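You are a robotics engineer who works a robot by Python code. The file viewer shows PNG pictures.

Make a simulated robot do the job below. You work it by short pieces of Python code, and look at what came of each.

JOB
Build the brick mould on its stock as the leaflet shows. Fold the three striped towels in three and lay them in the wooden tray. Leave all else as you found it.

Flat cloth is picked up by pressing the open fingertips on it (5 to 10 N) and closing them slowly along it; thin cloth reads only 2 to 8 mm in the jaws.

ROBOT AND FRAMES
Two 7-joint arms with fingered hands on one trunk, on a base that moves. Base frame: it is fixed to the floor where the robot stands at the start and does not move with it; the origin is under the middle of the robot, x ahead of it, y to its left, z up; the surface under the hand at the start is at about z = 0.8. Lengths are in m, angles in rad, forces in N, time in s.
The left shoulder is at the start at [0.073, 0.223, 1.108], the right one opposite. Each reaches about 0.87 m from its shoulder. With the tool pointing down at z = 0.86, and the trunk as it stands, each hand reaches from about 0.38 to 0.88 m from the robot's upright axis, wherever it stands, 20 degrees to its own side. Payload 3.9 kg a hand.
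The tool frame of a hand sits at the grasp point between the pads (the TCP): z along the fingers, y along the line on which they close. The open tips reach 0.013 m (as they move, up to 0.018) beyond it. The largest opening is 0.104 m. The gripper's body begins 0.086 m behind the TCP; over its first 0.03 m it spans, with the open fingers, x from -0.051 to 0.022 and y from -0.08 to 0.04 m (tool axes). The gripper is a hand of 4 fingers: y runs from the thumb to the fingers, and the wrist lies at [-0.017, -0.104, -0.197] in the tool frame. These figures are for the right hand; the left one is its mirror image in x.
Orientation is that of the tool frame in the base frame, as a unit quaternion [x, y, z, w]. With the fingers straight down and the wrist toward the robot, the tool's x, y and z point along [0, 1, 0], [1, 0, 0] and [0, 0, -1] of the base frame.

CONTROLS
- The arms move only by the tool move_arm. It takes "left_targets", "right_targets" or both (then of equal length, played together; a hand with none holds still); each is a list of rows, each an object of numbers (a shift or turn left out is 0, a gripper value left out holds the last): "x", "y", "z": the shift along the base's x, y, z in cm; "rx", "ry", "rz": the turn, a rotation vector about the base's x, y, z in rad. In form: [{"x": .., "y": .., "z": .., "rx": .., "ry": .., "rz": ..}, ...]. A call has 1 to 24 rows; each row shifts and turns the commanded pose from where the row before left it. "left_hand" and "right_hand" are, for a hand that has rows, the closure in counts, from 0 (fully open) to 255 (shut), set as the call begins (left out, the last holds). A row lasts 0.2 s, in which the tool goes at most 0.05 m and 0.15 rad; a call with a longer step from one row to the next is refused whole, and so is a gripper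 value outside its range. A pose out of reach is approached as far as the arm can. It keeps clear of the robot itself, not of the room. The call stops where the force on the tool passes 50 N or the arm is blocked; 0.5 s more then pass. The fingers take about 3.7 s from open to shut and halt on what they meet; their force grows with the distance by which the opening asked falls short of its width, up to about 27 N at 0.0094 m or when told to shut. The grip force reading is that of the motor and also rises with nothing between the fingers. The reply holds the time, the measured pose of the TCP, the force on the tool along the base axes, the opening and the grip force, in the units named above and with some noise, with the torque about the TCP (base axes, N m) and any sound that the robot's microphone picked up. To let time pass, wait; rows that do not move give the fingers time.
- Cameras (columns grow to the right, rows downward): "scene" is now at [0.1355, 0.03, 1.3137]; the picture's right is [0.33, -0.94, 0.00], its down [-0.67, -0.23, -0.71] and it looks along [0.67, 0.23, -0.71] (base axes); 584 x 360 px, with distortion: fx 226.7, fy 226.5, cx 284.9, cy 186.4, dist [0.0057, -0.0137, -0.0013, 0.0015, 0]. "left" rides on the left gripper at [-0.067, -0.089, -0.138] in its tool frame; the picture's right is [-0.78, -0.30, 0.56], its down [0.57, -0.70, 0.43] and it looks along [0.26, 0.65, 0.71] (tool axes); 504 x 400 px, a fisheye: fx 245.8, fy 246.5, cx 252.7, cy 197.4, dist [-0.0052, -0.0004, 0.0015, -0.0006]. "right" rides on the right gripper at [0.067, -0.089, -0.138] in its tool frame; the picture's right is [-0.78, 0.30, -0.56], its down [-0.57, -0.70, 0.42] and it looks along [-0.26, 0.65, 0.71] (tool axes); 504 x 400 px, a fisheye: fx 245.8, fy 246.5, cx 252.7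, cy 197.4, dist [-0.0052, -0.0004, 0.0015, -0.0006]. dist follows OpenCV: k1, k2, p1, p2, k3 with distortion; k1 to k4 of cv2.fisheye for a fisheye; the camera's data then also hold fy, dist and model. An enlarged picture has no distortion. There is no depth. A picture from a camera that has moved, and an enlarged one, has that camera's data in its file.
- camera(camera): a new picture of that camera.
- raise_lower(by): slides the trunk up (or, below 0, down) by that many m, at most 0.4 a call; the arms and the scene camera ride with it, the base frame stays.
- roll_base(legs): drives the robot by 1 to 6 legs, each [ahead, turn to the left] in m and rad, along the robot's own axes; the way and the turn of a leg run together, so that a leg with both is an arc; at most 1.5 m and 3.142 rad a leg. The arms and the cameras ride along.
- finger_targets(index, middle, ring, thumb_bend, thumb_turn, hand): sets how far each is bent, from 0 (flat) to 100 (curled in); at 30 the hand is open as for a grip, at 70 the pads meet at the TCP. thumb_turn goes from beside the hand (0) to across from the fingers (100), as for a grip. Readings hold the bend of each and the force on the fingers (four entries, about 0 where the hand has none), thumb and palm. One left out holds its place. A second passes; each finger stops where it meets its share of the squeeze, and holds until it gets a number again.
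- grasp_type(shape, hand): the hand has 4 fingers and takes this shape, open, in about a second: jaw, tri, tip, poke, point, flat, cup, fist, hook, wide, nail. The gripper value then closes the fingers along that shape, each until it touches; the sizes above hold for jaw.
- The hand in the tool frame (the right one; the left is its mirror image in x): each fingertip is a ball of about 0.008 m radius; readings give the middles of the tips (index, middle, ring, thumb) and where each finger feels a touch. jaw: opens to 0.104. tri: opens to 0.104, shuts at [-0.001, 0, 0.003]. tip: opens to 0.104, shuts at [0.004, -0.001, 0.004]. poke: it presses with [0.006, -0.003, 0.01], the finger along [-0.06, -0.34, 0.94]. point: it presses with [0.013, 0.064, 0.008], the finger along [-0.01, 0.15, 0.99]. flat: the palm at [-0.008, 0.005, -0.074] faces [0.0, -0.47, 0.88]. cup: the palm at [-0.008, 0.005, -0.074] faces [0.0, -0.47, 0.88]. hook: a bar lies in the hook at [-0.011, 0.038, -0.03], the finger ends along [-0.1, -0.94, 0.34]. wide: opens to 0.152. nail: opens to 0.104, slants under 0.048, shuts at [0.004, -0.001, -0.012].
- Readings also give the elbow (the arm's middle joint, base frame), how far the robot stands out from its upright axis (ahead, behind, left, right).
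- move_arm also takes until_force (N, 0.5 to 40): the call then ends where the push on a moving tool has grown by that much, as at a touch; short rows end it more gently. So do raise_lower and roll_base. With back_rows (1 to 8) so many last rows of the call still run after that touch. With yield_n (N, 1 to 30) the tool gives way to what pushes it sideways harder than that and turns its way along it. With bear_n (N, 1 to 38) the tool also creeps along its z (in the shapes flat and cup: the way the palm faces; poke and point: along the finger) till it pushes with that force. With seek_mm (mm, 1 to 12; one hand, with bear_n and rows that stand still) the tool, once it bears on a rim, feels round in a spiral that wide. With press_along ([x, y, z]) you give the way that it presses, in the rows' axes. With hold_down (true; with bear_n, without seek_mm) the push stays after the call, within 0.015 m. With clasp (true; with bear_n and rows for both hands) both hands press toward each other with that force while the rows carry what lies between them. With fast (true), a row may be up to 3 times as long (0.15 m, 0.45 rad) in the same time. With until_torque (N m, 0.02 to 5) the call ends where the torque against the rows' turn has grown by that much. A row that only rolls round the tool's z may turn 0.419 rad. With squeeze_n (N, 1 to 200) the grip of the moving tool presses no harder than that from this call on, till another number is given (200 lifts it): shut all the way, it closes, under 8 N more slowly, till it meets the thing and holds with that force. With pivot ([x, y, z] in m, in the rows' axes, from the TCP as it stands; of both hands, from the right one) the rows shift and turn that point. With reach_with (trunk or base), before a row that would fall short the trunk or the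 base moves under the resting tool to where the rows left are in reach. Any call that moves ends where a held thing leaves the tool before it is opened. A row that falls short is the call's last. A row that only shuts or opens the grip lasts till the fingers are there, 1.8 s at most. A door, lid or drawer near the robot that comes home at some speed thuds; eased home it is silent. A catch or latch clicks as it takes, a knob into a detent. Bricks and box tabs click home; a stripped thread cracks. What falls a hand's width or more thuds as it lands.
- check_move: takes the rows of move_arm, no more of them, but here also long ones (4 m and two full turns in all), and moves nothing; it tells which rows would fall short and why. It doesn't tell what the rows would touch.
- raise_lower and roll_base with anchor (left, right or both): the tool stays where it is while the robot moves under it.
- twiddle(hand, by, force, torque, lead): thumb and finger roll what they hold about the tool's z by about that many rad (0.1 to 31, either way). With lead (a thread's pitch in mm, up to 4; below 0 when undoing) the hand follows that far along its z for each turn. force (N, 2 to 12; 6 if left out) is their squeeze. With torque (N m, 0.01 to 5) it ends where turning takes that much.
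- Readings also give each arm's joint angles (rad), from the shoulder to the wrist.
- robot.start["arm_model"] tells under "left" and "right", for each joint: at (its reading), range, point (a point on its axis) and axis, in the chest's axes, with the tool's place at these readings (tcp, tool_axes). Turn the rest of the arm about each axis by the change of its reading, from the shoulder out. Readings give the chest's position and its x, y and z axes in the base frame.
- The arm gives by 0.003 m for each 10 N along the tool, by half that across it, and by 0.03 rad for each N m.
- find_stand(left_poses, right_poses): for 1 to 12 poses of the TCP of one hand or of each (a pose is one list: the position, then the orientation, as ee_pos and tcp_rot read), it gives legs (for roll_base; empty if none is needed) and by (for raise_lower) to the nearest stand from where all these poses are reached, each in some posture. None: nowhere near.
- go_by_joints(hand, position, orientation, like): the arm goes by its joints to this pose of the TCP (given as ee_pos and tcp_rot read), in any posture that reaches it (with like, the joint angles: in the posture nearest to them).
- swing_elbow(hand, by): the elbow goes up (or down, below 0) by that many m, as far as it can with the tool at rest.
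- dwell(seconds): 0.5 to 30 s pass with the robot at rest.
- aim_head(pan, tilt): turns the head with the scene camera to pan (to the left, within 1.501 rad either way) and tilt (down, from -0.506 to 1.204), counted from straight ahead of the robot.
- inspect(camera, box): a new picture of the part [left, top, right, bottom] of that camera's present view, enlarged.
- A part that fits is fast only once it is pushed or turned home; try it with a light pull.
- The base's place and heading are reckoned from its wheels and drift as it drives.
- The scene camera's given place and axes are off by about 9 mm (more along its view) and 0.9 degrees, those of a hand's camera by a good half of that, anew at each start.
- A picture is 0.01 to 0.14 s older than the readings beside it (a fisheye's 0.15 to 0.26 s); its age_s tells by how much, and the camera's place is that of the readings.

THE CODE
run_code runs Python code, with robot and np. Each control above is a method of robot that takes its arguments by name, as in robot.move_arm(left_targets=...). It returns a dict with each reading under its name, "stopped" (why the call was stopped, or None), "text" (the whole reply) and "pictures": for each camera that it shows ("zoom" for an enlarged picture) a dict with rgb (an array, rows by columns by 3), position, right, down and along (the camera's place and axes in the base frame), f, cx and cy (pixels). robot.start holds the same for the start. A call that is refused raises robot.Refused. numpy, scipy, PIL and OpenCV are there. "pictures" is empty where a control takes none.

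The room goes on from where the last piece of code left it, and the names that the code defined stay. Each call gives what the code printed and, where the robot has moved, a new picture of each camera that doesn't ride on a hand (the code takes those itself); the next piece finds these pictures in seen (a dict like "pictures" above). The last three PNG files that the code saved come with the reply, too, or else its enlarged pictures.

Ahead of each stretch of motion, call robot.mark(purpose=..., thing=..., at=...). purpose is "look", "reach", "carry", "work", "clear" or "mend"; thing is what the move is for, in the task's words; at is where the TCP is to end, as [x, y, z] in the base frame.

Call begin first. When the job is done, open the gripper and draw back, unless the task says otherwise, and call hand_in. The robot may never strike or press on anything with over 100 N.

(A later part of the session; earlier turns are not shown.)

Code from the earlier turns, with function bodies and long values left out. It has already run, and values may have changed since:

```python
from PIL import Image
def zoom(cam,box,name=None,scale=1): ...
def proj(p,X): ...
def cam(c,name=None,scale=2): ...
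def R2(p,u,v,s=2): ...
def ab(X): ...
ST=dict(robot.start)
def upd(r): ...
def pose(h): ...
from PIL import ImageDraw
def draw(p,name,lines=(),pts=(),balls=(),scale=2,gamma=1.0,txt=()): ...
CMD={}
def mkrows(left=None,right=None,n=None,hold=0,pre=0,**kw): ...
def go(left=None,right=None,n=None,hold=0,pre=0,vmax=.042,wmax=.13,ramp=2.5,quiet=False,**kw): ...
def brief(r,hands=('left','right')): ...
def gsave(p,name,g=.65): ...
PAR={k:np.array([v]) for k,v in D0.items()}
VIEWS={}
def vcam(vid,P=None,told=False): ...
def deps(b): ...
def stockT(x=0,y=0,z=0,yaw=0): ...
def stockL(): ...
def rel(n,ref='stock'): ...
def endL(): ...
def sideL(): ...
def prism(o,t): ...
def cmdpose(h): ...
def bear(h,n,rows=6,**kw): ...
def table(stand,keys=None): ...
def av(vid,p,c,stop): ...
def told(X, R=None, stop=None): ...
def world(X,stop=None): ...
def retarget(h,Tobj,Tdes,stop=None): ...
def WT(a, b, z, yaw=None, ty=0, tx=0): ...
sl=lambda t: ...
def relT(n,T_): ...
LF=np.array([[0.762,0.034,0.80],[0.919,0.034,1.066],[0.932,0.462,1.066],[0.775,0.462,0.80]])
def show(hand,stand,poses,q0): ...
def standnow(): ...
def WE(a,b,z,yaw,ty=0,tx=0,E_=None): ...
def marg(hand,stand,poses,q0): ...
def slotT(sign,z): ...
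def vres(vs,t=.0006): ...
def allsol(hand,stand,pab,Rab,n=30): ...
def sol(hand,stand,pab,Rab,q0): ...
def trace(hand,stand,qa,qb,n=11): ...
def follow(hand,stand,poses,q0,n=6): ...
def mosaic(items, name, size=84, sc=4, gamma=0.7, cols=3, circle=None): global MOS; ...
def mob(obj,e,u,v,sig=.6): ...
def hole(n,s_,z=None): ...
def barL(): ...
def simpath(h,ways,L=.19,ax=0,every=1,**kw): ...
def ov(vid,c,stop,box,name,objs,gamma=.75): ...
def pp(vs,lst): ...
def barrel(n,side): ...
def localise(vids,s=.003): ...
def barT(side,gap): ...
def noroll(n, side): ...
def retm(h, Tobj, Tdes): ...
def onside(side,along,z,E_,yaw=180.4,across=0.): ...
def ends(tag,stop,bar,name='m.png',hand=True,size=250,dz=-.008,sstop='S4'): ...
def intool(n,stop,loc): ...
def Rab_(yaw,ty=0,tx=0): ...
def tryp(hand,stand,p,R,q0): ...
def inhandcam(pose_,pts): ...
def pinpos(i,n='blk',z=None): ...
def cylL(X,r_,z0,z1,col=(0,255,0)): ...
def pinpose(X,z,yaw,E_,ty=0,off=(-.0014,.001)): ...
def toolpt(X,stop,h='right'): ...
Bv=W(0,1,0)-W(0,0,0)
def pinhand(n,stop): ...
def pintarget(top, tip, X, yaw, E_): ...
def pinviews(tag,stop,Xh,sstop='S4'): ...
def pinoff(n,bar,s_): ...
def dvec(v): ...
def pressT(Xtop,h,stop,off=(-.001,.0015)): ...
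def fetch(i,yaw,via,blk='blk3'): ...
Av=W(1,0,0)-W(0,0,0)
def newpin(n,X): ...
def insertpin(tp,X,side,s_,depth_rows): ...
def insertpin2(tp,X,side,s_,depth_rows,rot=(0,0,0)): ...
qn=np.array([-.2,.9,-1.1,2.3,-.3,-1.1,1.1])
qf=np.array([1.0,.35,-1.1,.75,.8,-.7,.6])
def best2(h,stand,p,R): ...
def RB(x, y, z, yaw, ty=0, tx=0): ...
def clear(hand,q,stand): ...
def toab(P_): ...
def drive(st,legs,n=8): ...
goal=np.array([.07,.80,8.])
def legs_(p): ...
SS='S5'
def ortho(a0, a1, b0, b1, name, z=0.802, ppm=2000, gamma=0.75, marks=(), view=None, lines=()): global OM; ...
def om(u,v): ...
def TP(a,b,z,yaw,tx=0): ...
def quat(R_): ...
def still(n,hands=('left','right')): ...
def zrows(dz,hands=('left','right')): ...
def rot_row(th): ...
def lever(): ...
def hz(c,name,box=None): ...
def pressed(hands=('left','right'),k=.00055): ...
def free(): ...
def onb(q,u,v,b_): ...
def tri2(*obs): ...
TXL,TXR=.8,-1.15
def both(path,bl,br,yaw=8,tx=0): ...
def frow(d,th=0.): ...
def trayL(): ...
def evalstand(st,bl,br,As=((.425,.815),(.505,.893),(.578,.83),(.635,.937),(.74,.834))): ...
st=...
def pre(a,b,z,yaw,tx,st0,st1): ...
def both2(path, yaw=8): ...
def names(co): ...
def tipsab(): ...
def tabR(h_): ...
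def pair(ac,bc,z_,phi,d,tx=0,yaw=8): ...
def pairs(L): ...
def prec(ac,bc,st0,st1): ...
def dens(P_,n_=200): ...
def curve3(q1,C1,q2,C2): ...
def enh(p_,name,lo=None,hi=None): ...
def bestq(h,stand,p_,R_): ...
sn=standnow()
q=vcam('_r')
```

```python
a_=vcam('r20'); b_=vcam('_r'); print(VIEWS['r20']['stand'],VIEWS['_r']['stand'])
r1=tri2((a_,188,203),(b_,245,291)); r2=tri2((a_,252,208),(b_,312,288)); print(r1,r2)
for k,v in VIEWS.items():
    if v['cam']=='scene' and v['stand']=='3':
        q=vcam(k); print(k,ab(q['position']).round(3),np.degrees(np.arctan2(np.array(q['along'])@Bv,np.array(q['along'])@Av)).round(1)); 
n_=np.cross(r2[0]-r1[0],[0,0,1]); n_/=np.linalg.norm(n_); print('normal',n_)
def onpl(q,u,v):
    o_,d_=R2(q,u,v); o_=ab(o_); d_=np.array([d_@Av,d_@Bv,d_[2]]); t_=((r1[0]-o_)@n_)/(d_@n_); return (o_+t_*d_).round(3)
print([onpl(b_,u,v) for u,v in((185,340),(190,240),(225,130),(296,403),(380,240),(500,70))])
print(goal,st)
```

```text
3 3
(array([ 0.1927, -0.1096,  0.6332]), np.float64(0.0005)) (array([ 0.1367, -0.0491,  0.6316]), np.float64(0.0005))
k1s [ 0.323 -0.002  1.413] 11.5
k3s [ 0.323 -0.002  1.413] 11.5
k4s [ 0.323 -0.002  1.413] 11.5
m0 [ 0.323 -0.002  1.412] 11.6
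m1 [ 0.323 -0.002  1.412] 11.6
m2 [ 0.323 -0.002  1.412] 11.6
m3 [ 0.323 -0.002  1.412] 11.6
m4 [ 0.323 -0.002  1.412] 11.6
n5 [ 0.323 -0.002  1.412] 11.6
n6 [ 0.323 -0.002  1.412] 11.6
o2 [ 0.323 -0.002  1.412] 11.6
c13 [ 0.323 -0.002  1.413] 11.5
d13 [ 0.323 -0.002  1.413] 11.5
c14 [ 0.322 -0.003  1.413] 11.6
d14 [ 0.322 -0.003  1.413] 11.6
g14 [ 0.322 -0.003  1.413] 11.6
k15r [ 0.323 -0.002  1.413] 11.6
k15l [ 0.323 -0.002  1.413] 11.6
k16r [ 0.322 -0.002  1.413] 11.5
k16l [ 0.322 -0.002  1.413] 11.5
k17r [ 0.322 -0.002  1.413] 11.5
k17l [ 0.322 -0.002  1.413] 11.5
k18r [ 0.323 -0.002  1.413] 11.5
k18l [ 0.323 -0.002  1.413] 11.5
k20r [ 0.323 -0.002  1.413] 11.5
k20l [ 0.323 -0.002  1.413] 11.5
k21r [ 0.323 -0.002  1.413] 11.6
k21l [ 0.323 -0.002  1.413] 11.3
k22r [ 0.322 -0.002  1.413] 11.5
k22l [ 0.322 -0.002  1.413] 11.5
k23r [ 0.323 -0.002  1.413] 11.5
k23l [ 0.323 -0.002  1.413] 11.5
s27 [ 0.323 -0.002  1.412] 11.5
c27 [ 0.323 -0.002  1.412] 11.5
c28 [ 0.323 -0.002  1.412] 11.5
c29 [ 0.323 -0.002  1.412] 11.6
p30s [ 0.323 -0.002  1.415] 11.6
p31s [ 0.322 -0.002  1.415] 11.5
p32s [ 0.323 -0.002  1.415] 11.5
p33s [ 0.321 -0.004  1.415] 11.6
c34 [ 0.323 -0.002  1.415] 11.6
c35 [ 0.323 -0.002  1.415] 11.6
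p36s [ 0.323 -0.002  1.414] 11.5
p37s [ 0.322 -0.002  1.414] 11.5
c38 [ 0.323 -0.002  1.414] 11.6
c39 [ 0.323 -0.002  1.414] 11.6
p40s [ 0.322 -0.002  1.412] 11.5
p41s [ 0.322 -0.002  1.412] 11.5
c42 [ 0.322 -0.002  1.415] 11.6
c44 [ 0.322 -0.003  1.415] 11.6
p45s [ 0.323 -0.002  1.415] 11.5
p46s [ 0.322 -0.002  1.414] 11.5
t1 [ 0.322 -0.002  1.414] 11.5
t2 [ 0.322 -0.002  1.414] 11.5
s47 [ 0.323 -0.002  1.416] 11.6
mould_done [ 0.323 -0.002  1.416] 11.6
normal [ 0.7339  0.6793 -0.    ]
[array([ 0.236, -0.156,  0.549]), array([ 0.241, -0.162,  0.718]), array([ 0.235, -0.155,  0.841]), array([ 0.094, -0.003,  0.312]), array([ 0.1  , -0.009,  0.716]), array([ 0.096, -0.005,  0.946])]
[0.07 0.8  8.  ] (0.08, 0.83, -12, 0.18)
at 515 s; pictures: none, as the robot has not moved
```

```python
st0=standnow(); LEGS=[[.03,float(np.radians(-29))]]; st1=drive(st0,LEGS)[-1]; print(st1)
wl=[pre(.945,.622,.90,-40,TXL,st0,st1)]; wr=[pre(.76,.535,.93,-10,TXR,st0,st1)]
print(ab(world(wl[0][0])),ab(world(wr[0][0])))
qL=simpath('left',wl,L=.03,every=9); qR=simpath('right',wr,L=.03,every=9)
for s_ in drive(st0,LEGS,n=4): print(s_.round(2),np.round(clear('left',qL,(*s_,st0[3])),3),np.round(clear('right',qR,(*s_,st0[3])),3))
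s1=(*st1,st0[3])
print(bestq('left',s1,(.955,.61,.815),Rab_(-42)),bestq('right',s1,(.93,.53,.815),Rab_(-30)))
print(robot.check_move(**mkrows(wl,wr))['text'][:50])
```

```text
[  0.3027   0.8242 -19.6915]
[0.9329 0.9614 0.9   ] [0.8133 0.7957 0.93  ]
rows 4
[0.947 1.045 0.903] leaf 0.561 m 0.85 [0.511 0.086 0.116] e 0.000 [ 0.73  0.45 -0.76  1.27  0.56 -0.97  0.45]
[0.933 0.961 0.9  ] leaf 0.477 m 0.79 [0.435 0.099 0.113] e 0.000 [ 0.77  0.39 -0.9   1.31  0.49 -0.99  0.61]
rows 6
[0.944 0.866 0.908] leaf 0.386 m 0.73 [0.269 0.09  0.119] e 0.000 [ 0.63  0.33 -0.75  1.39  0.16 -1.17  0.89]
[0.813 0.796 0.93 ] leaf 0.306 m 0.45 [0.275 0.217 0.141] e 0.000 [ 0.31  0.74 -0.79  2.07  0.23 -1.23  0.89]
[0.28 0.83 2.06] [0.364 0.077 0.113] [0.225 0.22  0.141]
[ 0.29  0.83 -5.19] [0.292 0.067 0.113] [0.16  0.233 0.141]
[  0.3    0.83 -12.44] [0.222 0.068 0.113] [0.096 0.253 0.141]
[  0.3    0.82 -19.69] [0.137 0.081 0.113] [0.063 0.278 0.141]
(0.71, [0.139, 0.071, 0.027], [0.86, 0.31, -1.15, 0.96, 0.58, -0.67, 0.66]) (0.68, [0.036, 0.11, 0.027], [0.81, 0.28, -1.1, 0.96, 0.25, -0.95, 1.29])
every row is in reach
left fingertips at the last
at 515 s; pictures: scene
```

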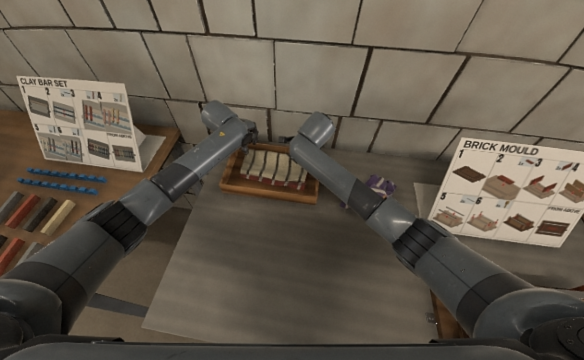

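```python
robot.mark(purpose='reach',thing='purple striped towel, far corner',at=[float(v) for v in WT(.955,.61,.815)])
wr=[pre(.745,.545,.93,-10,TXR,st0,st1)]
r=go(left=wl,right=wr,left_hand=150,right_hand=150,quiet=True)
p=ov('stack2','scene',SS,[215,135,330,206],'p3.png',[])
r=upd(robot.roll_base(legs=LEGS)); CMD.clear(); brief(r); print(standnow()); tipsab()
q=zoom('left',[170,110,370,310]); av('pc_l',q,'left','L50'); gsave(q,'hl.png',.6)
q=cam('right'); av('pc_r0',q,'right','R50'); gsave(q,'hr.png',.6)
```

```text
t 519.4 stopped: None
  left pos [0.7886, 0.8361, 0.8996] F [0.2, -0.2, -0.1] M [0.02, 0.01, 0.0] open 0.0422 grip 0.0 ff [0.0, 0.0, 0.0, 0.1, 0.0, 0.0]
  right pos [0.6119, 0.7136, 0.9296] F [-0.3, 0.3, -0.9] M [-0.02, -0.1, -0.03] open 0.0425 grip 0.1 ff [0.1, 0.0, 0.0, 0.0, 0.0, 0.0]
(np.float64(0.2975809275749461), np.float64(0.8309667989340467), np.float64(-19.167467337130383), 0.18280000000000007)
left [[0.9619, 0.601, 0.8954], [0.9744, 0.6165, 0.8954], [0.9595, 0.653, 0.9533], [0.9219, 0.6443, 0.8978]]
right [[0.7746, 0.55, 0.9262], [0.7717, 0.5312, 0.9261], [0.7319, 0.5184, 0.9837], [0.7156, 0.5513, 0.9266]]
at 519 s; pictures: scene, p3.png, hl.png, hr.png
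```

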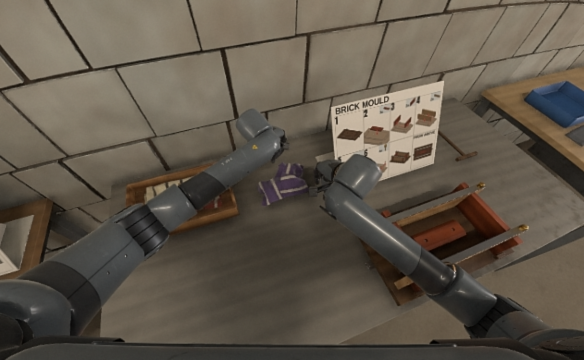

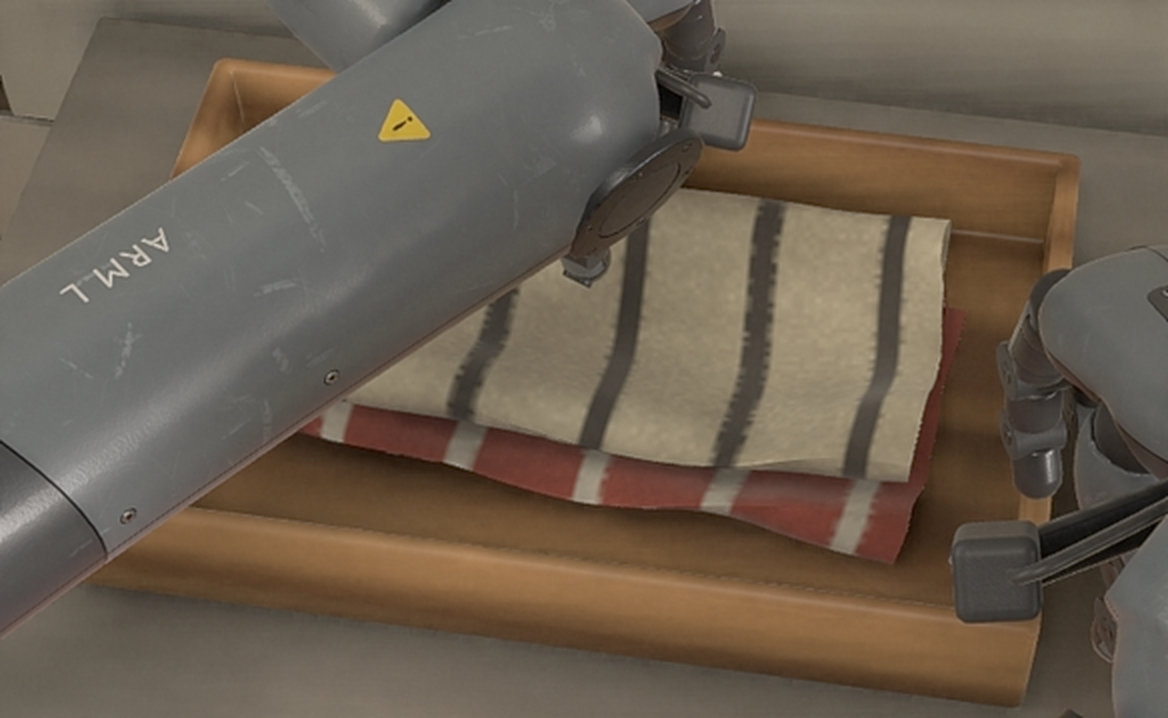

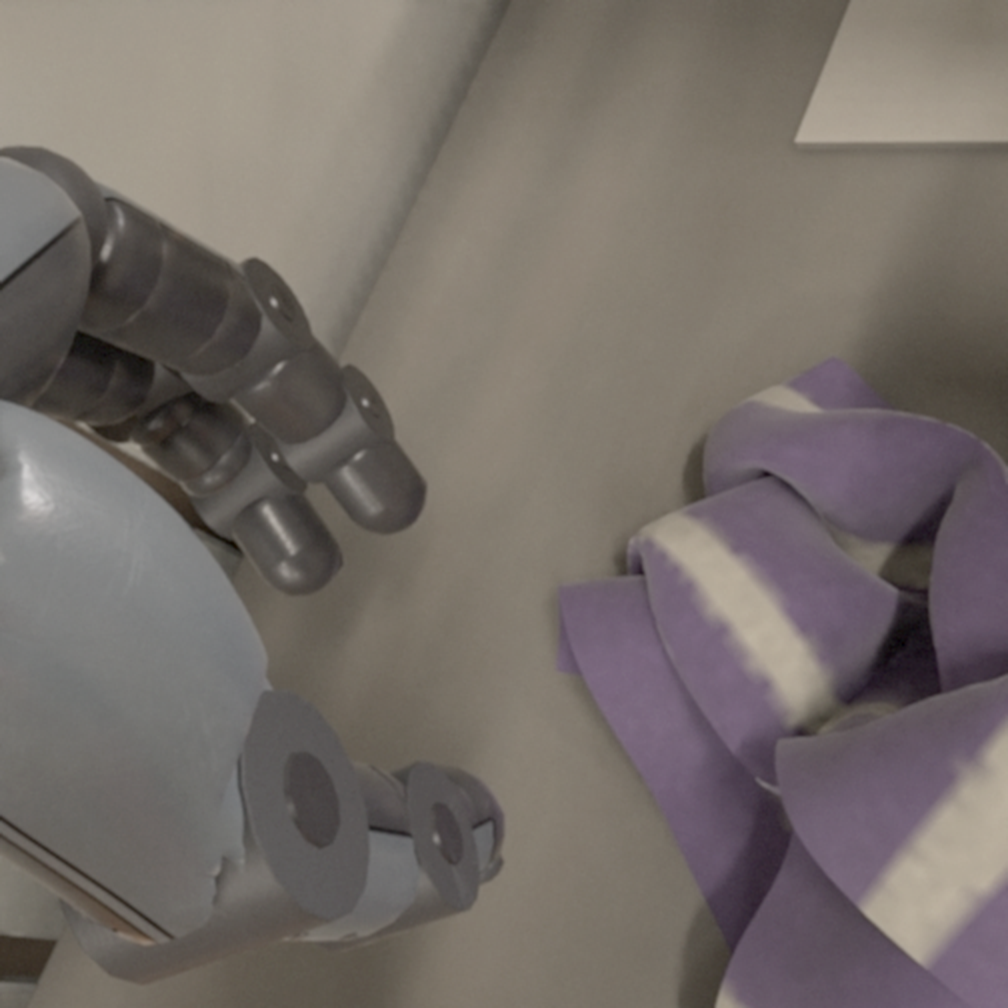

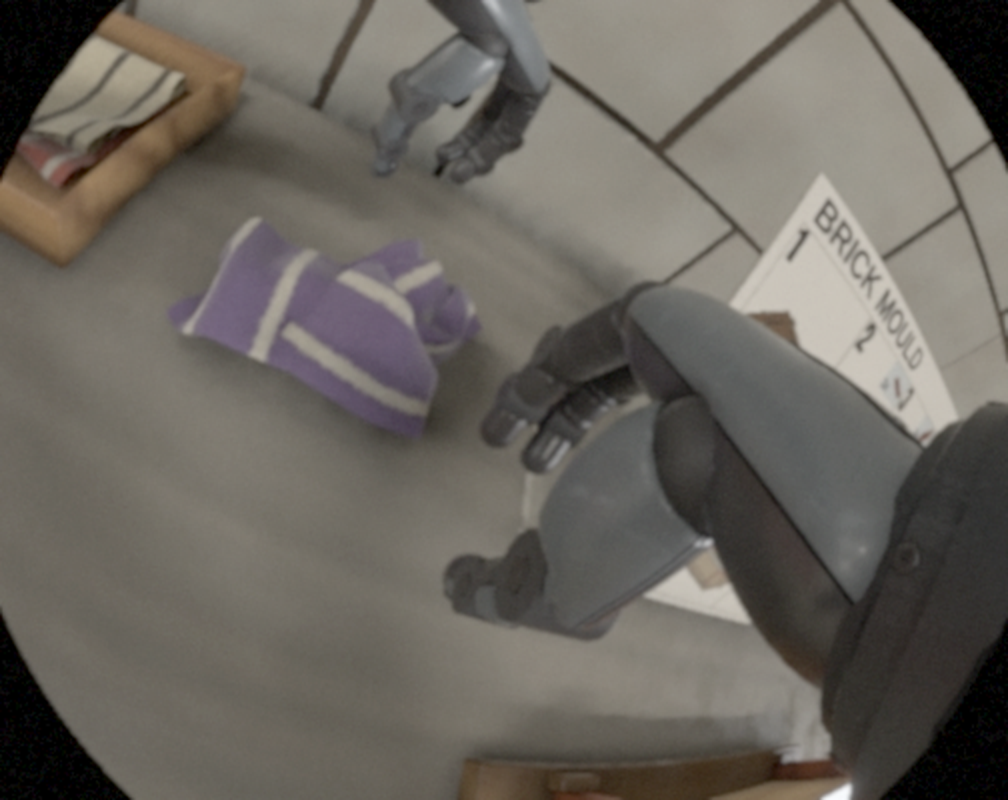

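```python
q=zoom('left',[265,165,395,295]); av('pc_l2',q,'left','L50'); gsave(q,'hl.png',.6)
p=ov('pc_s','scene',SS,[250,155,330,204],'p1.png',[],gamma=.6)
ortho(.88,1.0,.49,.68,'o.png',z=.812,ppm=5500,view='pc_l2',gamma=.6);
```

```text
at 519 s; pictures: hl.png, p1.png, o.png
```

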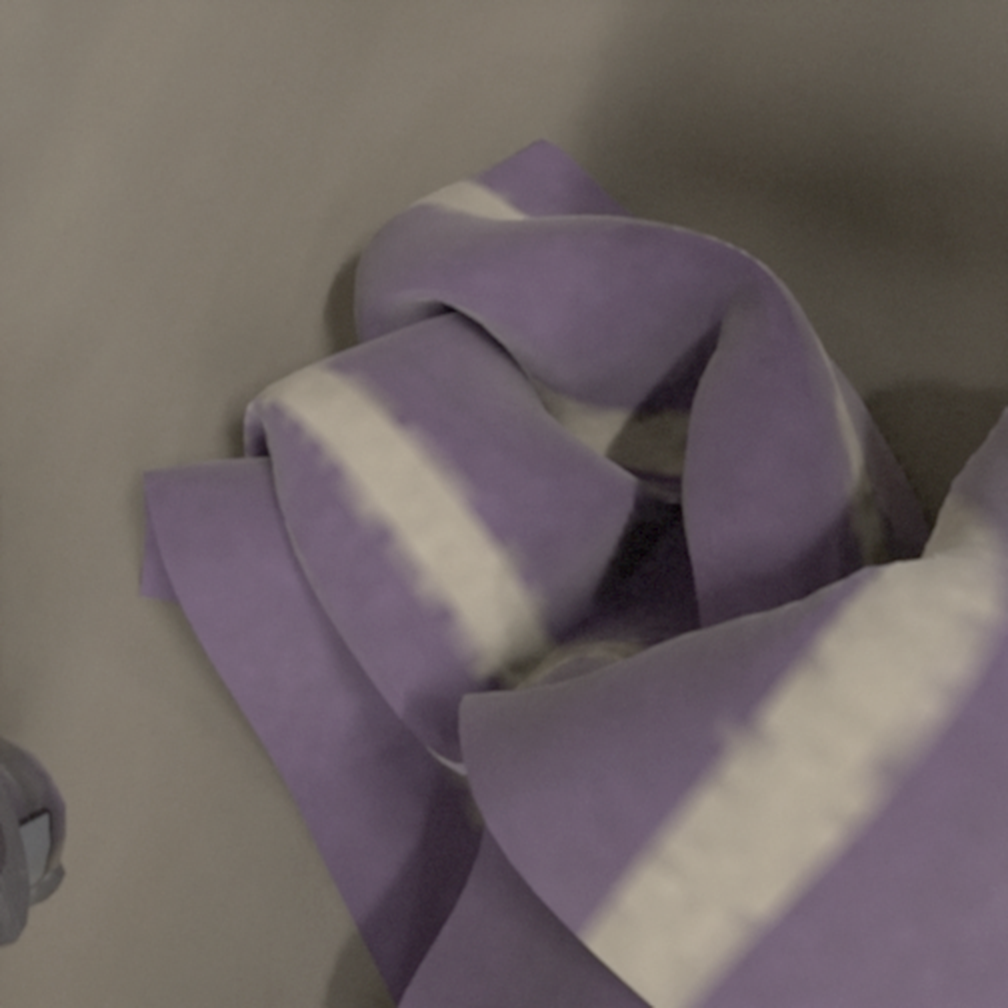

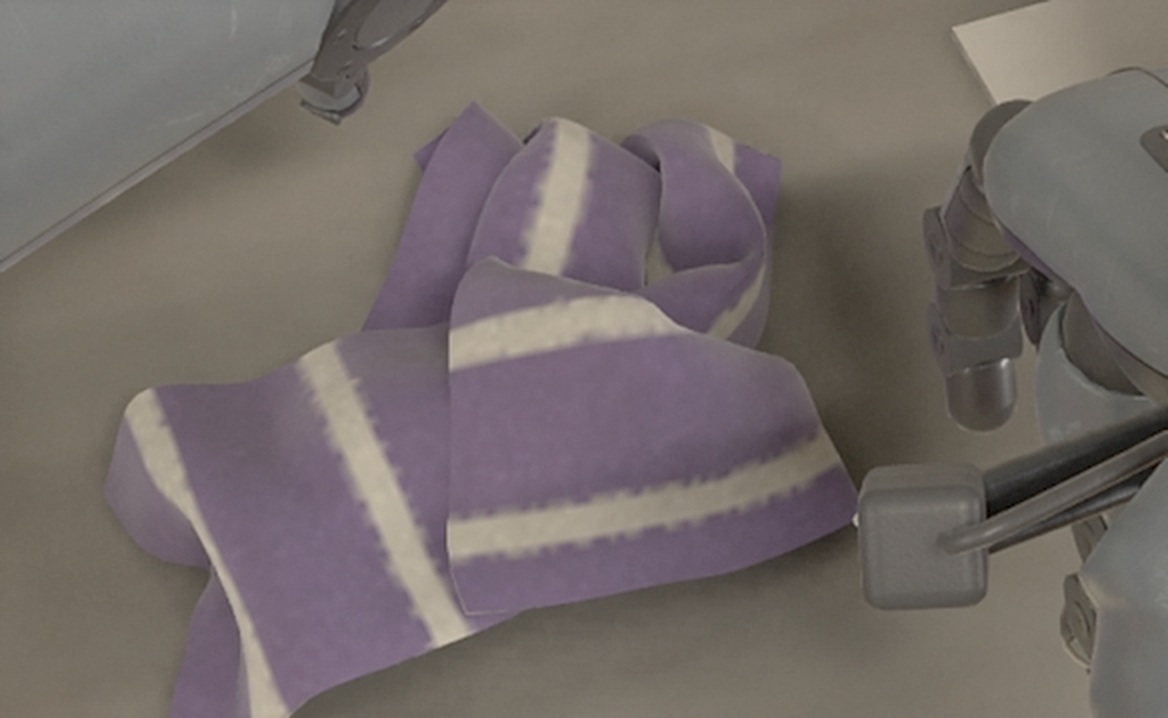

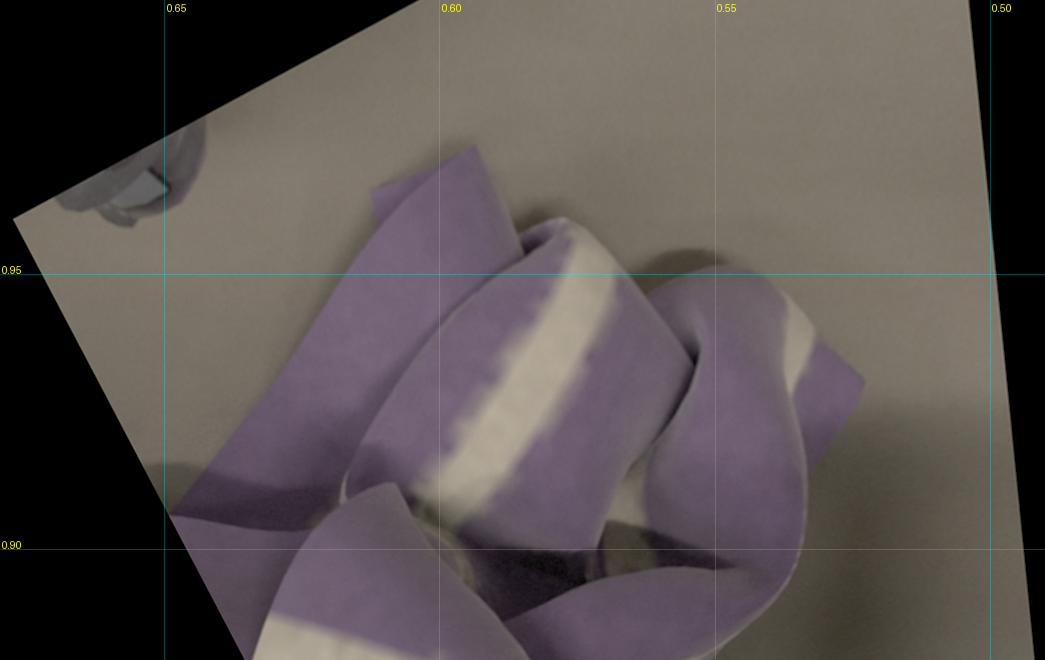

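```python
r=go(left=[TP(.953,.608,.865,-32,TXL-.5),TP(.956,.603,.842,-28,TXL-.5)],vmax=.02,n=6,left_hand=172); tipsab()
q=zoom('left',[215,165,345,295]); av('pc_l3',q,'left','L50'); gsave(q,'hl.png',.6)
p=ov('pc_s2','scene',SS,[250,155,330,204],'p1.png',[],gamma=.6)
L_=vcam('pc_l3'); L2=vcam('pc_l2')
```

```text
t 521.0 stopped: None
  left pos [0.8042, 0.8163, 0.8427] F [0.3, -0.2, -0.4] M [0.01, 0.0, 0.01] open 0.0329 grip 0.1 ff [0.0, 0.1, 0.1, 0.1, 0.1, 0.0]
left [[0.9733, 0.5836, 0.8392], [0.9825, 0.6014, 0.8385], [0.9644, 0.633, 0.8962], [0.9331, 0.6148, 0.8397]]
right [[0.7745, 0.5501, 0.9264], [0.7716, 0.5313, 0.9263], [0.7318, 0.5185, 0.9839], [0.7155, 0.5514, 0.9268]]
at 521 s; pictures: scene, hl.png, p1.png
```

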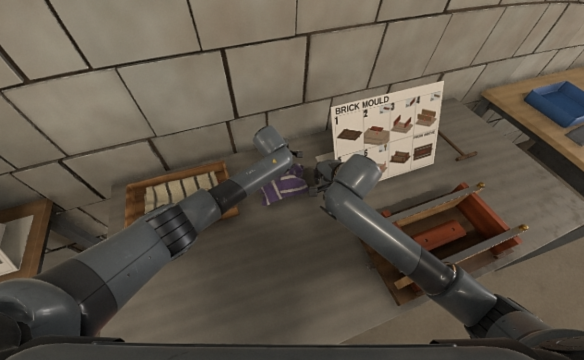

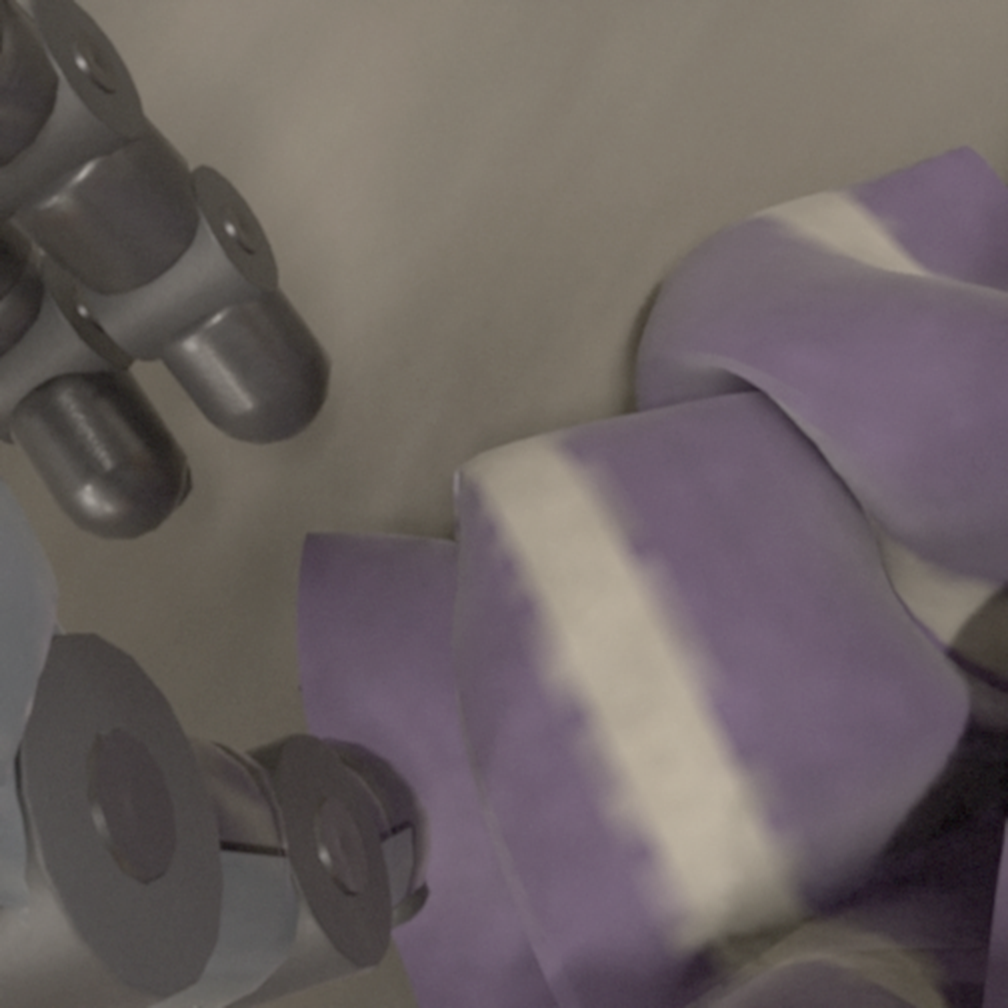

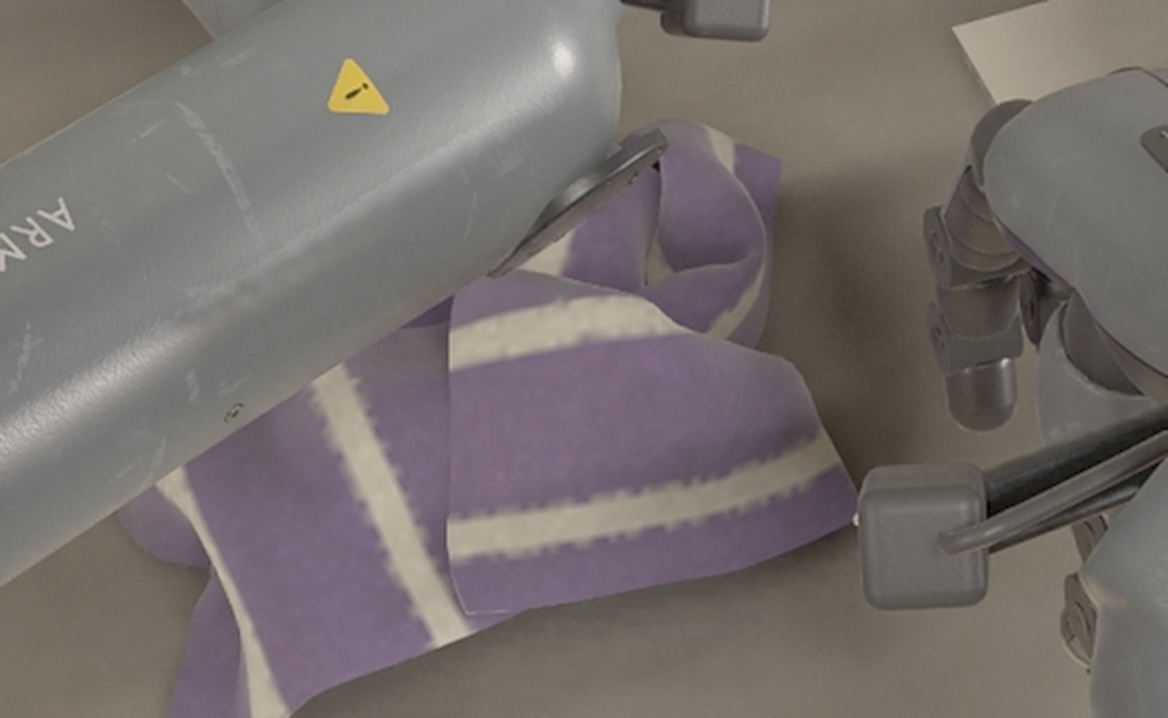

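```python
L3=vcam('pc_l3'); L2=vcam('pc_l2'); S2=vcam('pc_s')
print('kink',tri2((L3,307,534),(L2,146,472)),tri2((L3,307,534),(L2,146,472),(S2,474,101)))
print('ridge2 tip',tri2((L3,462,468),(L2,258,402),(S2,548,120)),'D',tri2((L3,965,147),(L2,543,141),(S2,781,158)))
M_=[]
for t_ in ST['left_fingertips'][:2]+ST['left_fingertips'][3:]:
    x_,Rr_=pose('left'); X_=world(x_+Rr_@np.array(t_))
    for z_ in(.82,.81,.802): M_.append(np.array([X_[0],X_[1],z_]))
im=Image.fromarray((255*(L3['rgb']/255.)**.6).astype(np.uint8)).resize((1008,1008),Image.LANCZOS); d_=ImageDraw.Draw(im)
for i_,X_ in enumerate(M_):
    u,v=proj(L3,X_[None])[0]*2+.5; d_.ellipse([u-5,v-5,u+5,v+5],fill=[(255,0,0),(255,255,0),(0,255,0)][i_%3])
im.save('hl.png')
```

```text
kink (array([0.9623, 0.596 , 0.8302]), np.float64(0.0004)) (array([0.9697, 0.5968, 0.8212]), np.float64(0.003))
ridge2 tip (array([0.952 , 0.5819, 0.8279]), np.float64(0.0033)) D (array([0.9244, 0.5298, 0.8257]), np.float64(0.0016))
at 521 s; pictures: hl.png
```

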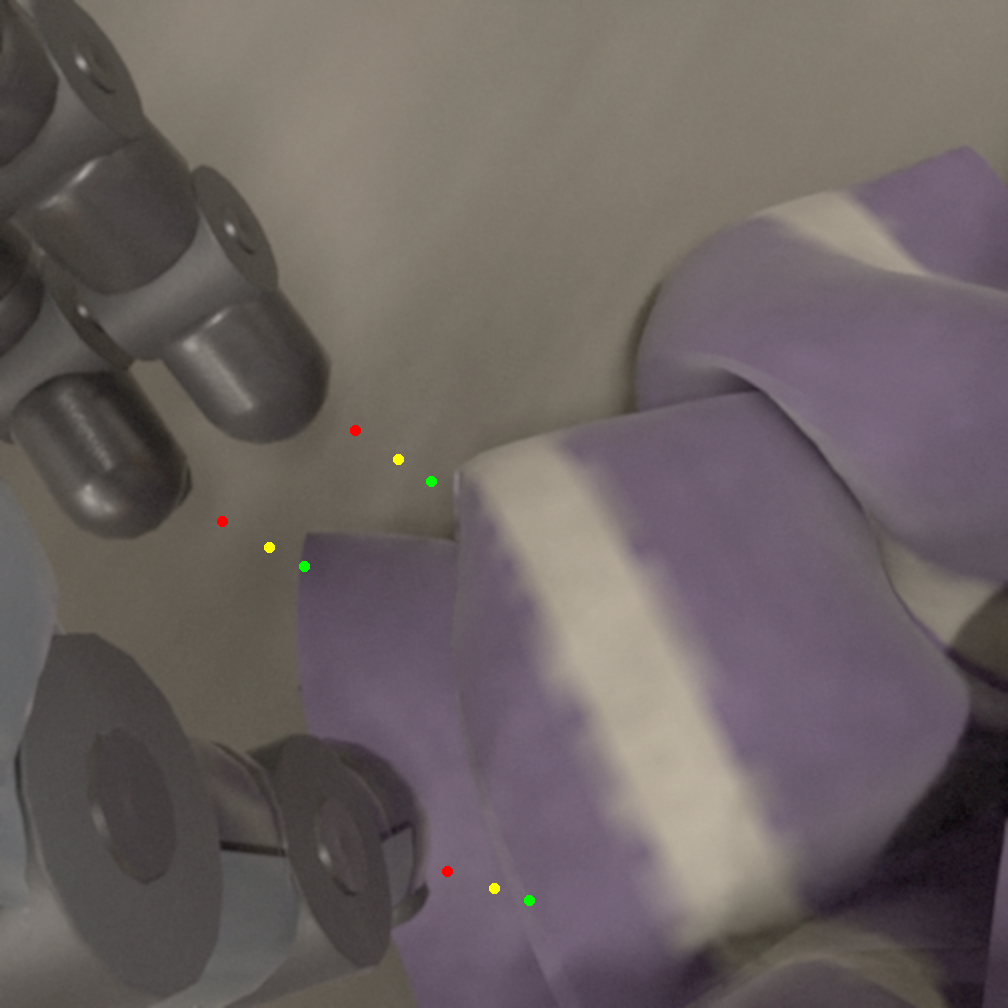

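```python
r=go(left=[TP(.956,.603,.824,-28,TXL-.5)],vmax=.012,quiet=True)
r=upd(robot.move_arm(**zrows([-.4,-.4,-.4,-.4],('left',)),until_force=2)); CMD.clear(); brief(r,('left',))
r=upd(robot.move_arm(**still(4,('left',)),bear_n=5)); brief(r,('left',)); tipsab()
def leverT(h_):
    F_=np.array(ST[h_+'_force']); M_=np.array(ST[h_+'_moment']); Rr_=pose(h_)[1]; fw=Rr_[:,1].copy(); fw[2]=0; fw/=np.linalg.norm(fw); lf=np.cross([0,0,1],fw)
    print(h_,'Fz',F_[2],'lever fwd %.3f left %.3f'%(-(M_@lf)/F_[2],(M_@fw)/F_[2])); return fw,lf
fw,lf=leverT('left')
q=zoom('left',[215,165,345,295]); av('pc_l4',q,'left','L50'); gsave(q,'hl.png',.6)
```

```text
t 523.4 stopped: stopped in row 4 (left hand): the force on the tool changed by as much as was asked; the commanded pose now lies on the row's line, as far along as the tool got
  left pos [0.8054, 0.8163, 0.8142] F [0.0, -0.1, 0.4] M [0.0, -0.02, 0.0] open 0.0329 grip 0.1 ff [0.0, 0.0, 0.0, 0.0, 0.0, 0.0]
t 524.4 stopped: None
  left pos [0.8051, 0.816, 0.8139] F [0.1, 1.1, 5.7] M [-0.02, 0.08, -0.02] open 0.0333 grip 0.0 ff [1.6, 0.0, 0.1, 0.0, 0.0, 0.0]
  > left_mean force: [0.27, 0.4, 3.84]
  > left_touch: [[-0.0127, 0.025, 0.0127], -, -, -]
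left [[0.9734, 0.5836, 0.8101], [0.9833, 0.6009, 0.8097], [0.965, 0.6326, 0.8674], [0.9339, 0.6143, 0.8109]]
right [[0.7737, 0.5505, 0.9268], [0.7708, 0.5317, 0.9267], [0.731, 0.5189, 0.9843], [0.7147, 0.5518, 0.9272]]
left Fz 5.7 lever fwd -0.013 left -0.007
at 524 s; pictures: scene, hl.png
```

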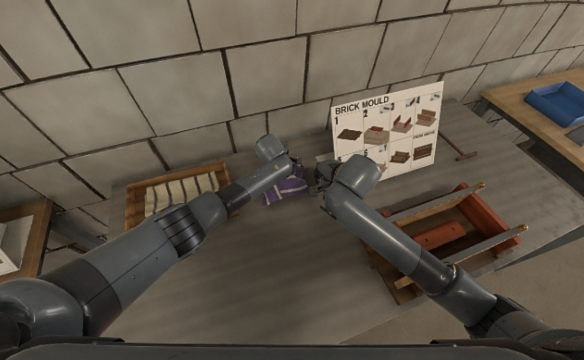

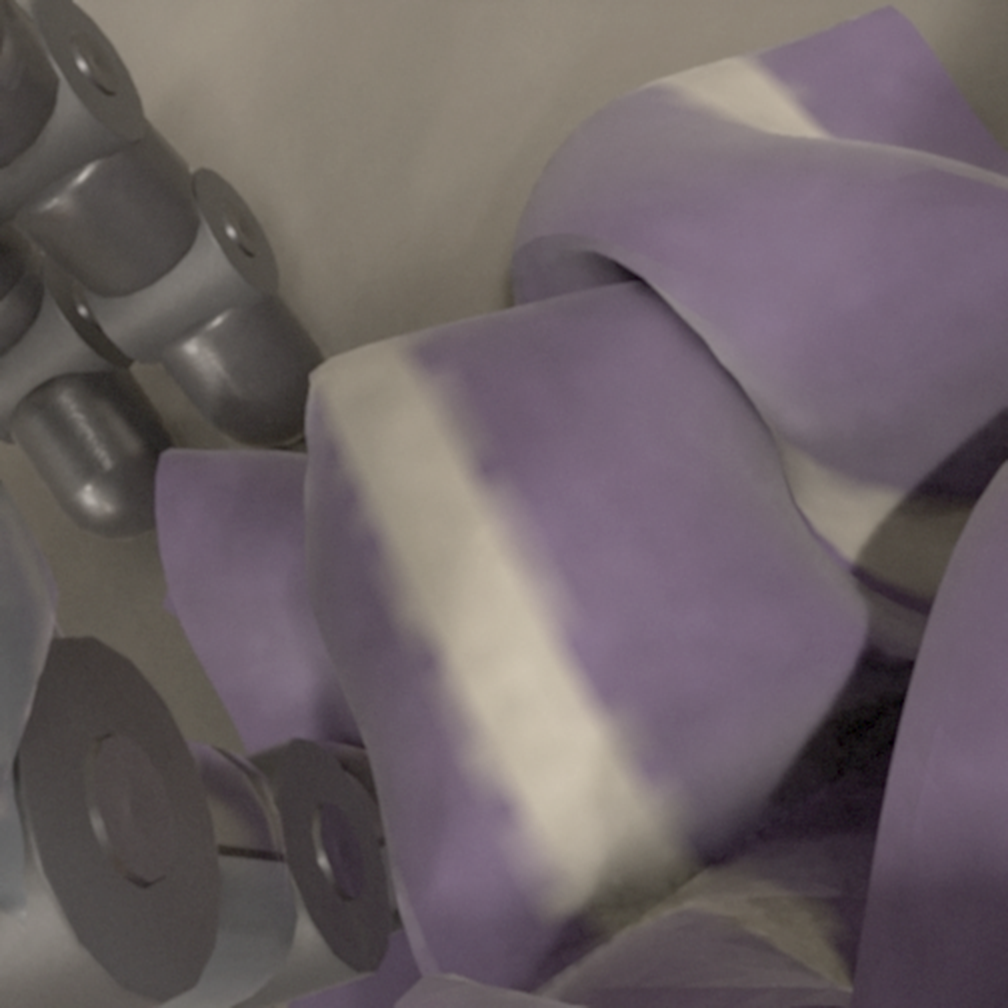

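```python
robot.mark(purpose='work',thing='purple striped towel, pinch the first corner',at=[float(v) for v in WT(.956,.603,.815)])
r=upd(robot.move_arm(**still(8,('left',)),bear_n=5,left_hand=255,squeeze_n=22)); brief(r,('left',)); tipsab()
q=zoom('left',[205,165,335,295]); av('pc_l5',q,'left','L50'); gsave(q,'hl.png',.6)
```

```text
t 527.8 stopped: None
  left pos [0.8044, 0.8155, 0.8146] F [-1.0, 0.0, 4.2] M [0.01, 0.06, -0.01] open 0.0 grip 22.3 ff [0.0, 0.0, 0.0, 0.0, 0.0, 0.0]
  > left_mean force: [-1.05, -0.15, 4.91]
left [[0.9555, 0.5938, 0.8091], [0.9644, 0.6094, 0.8105], [0.9653, 0.6308, 0.8783], [0.9475, 0.608, 0.8107]]
right [[0.7739, 0.5504, 0.9266], [0.771, 0.5316, 0.9265], [0.7312, 0.5188, 0.9841], [0.7148, 0.5517, 0.927]]
at 528 s; pictures: scene, hl.png
```

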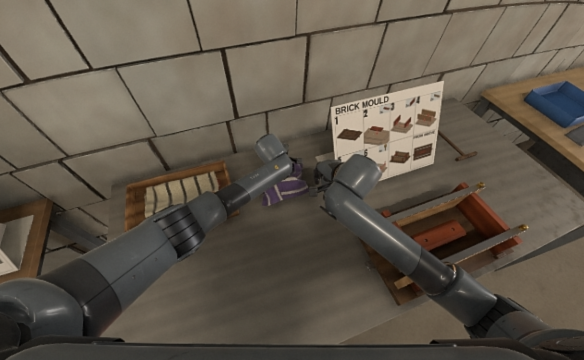

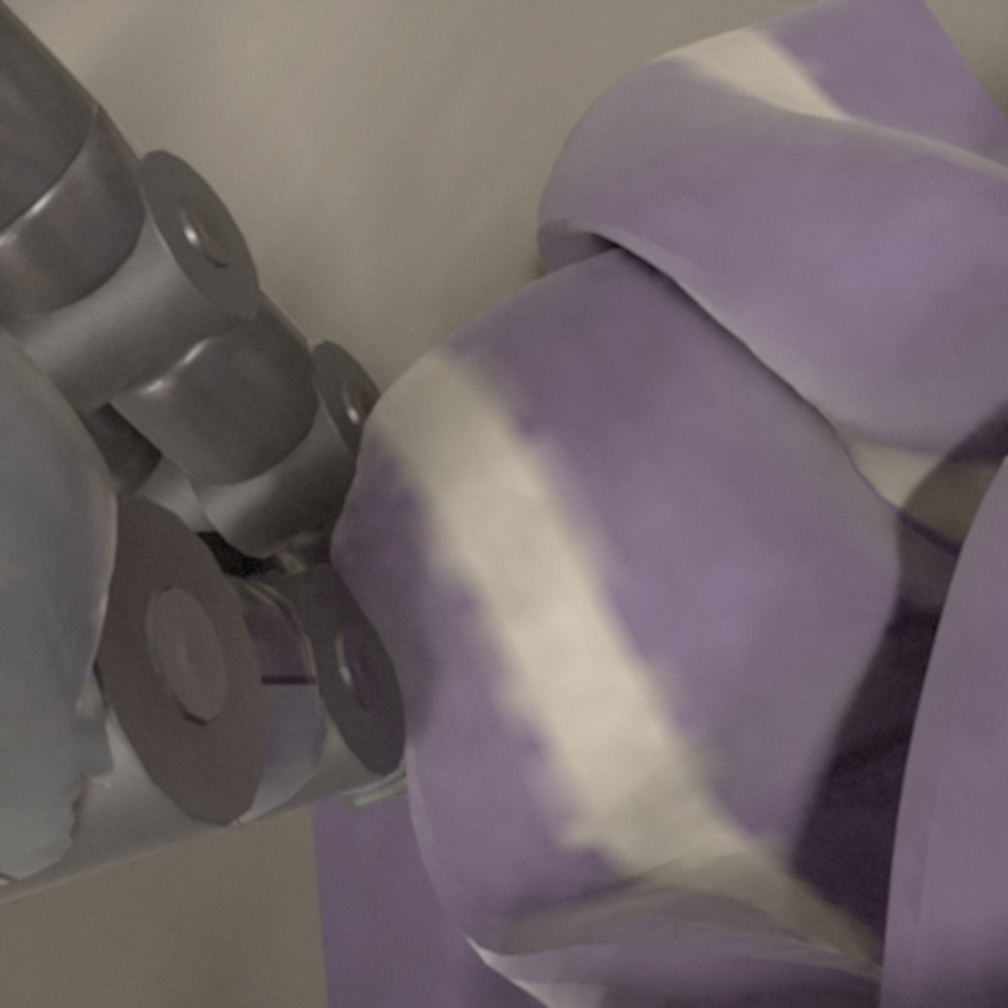

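```python
robot.mark(purpose='work',thing='purple striped towel, open the hem',at=[float(v) for v in WT(.975,.715,.875)])
pressed(('left',))
r=go(left=[TP(.962,.622,.84,-26,TXL),TP(.975,.715,.875,-18,TXL)],vmax=.022); free(); tipsab()
q=zoom('left',[190,100,430,340]); av('pd_l',q,'left','L50'); gsave(q,'hl.png',.6)
p=ov('pd_s','scene',SS,[235,145,335,207],'p1.png',[],gamma=.6)
q=zoom('right',[70,50,270,250]); av('pd_r',q,'right','R50'); gsave(q,'hr.png',.6)
```

```text
t 529.8 stopped: None
  left pos [0.7978, 0.9307, 0.8744] F [-0.2, -0.1, 0.0] M [0.01, -0.01, -0.01] open 0.0 grip 22.0 ff [0.0, 0.1, 0.0, 0.1, 0.0, 0.1]
left [[0.9769, 0.7077, 0.8689], [0.9827, 0.7246, 0.8702], [0.9806, 0.7457, 0.9381], [0.9664, 0.7202, 0.8706]]
right [[0.7742, 0.5502, 0.9263], [0.7714, 0.5314, 0.9262], [0.7315, 0.5186, 0.9838], [0.7152, 0.5515, 0.9267]]
at 530 s; pictures: scene, hl.png, p1.png, hr.png
```

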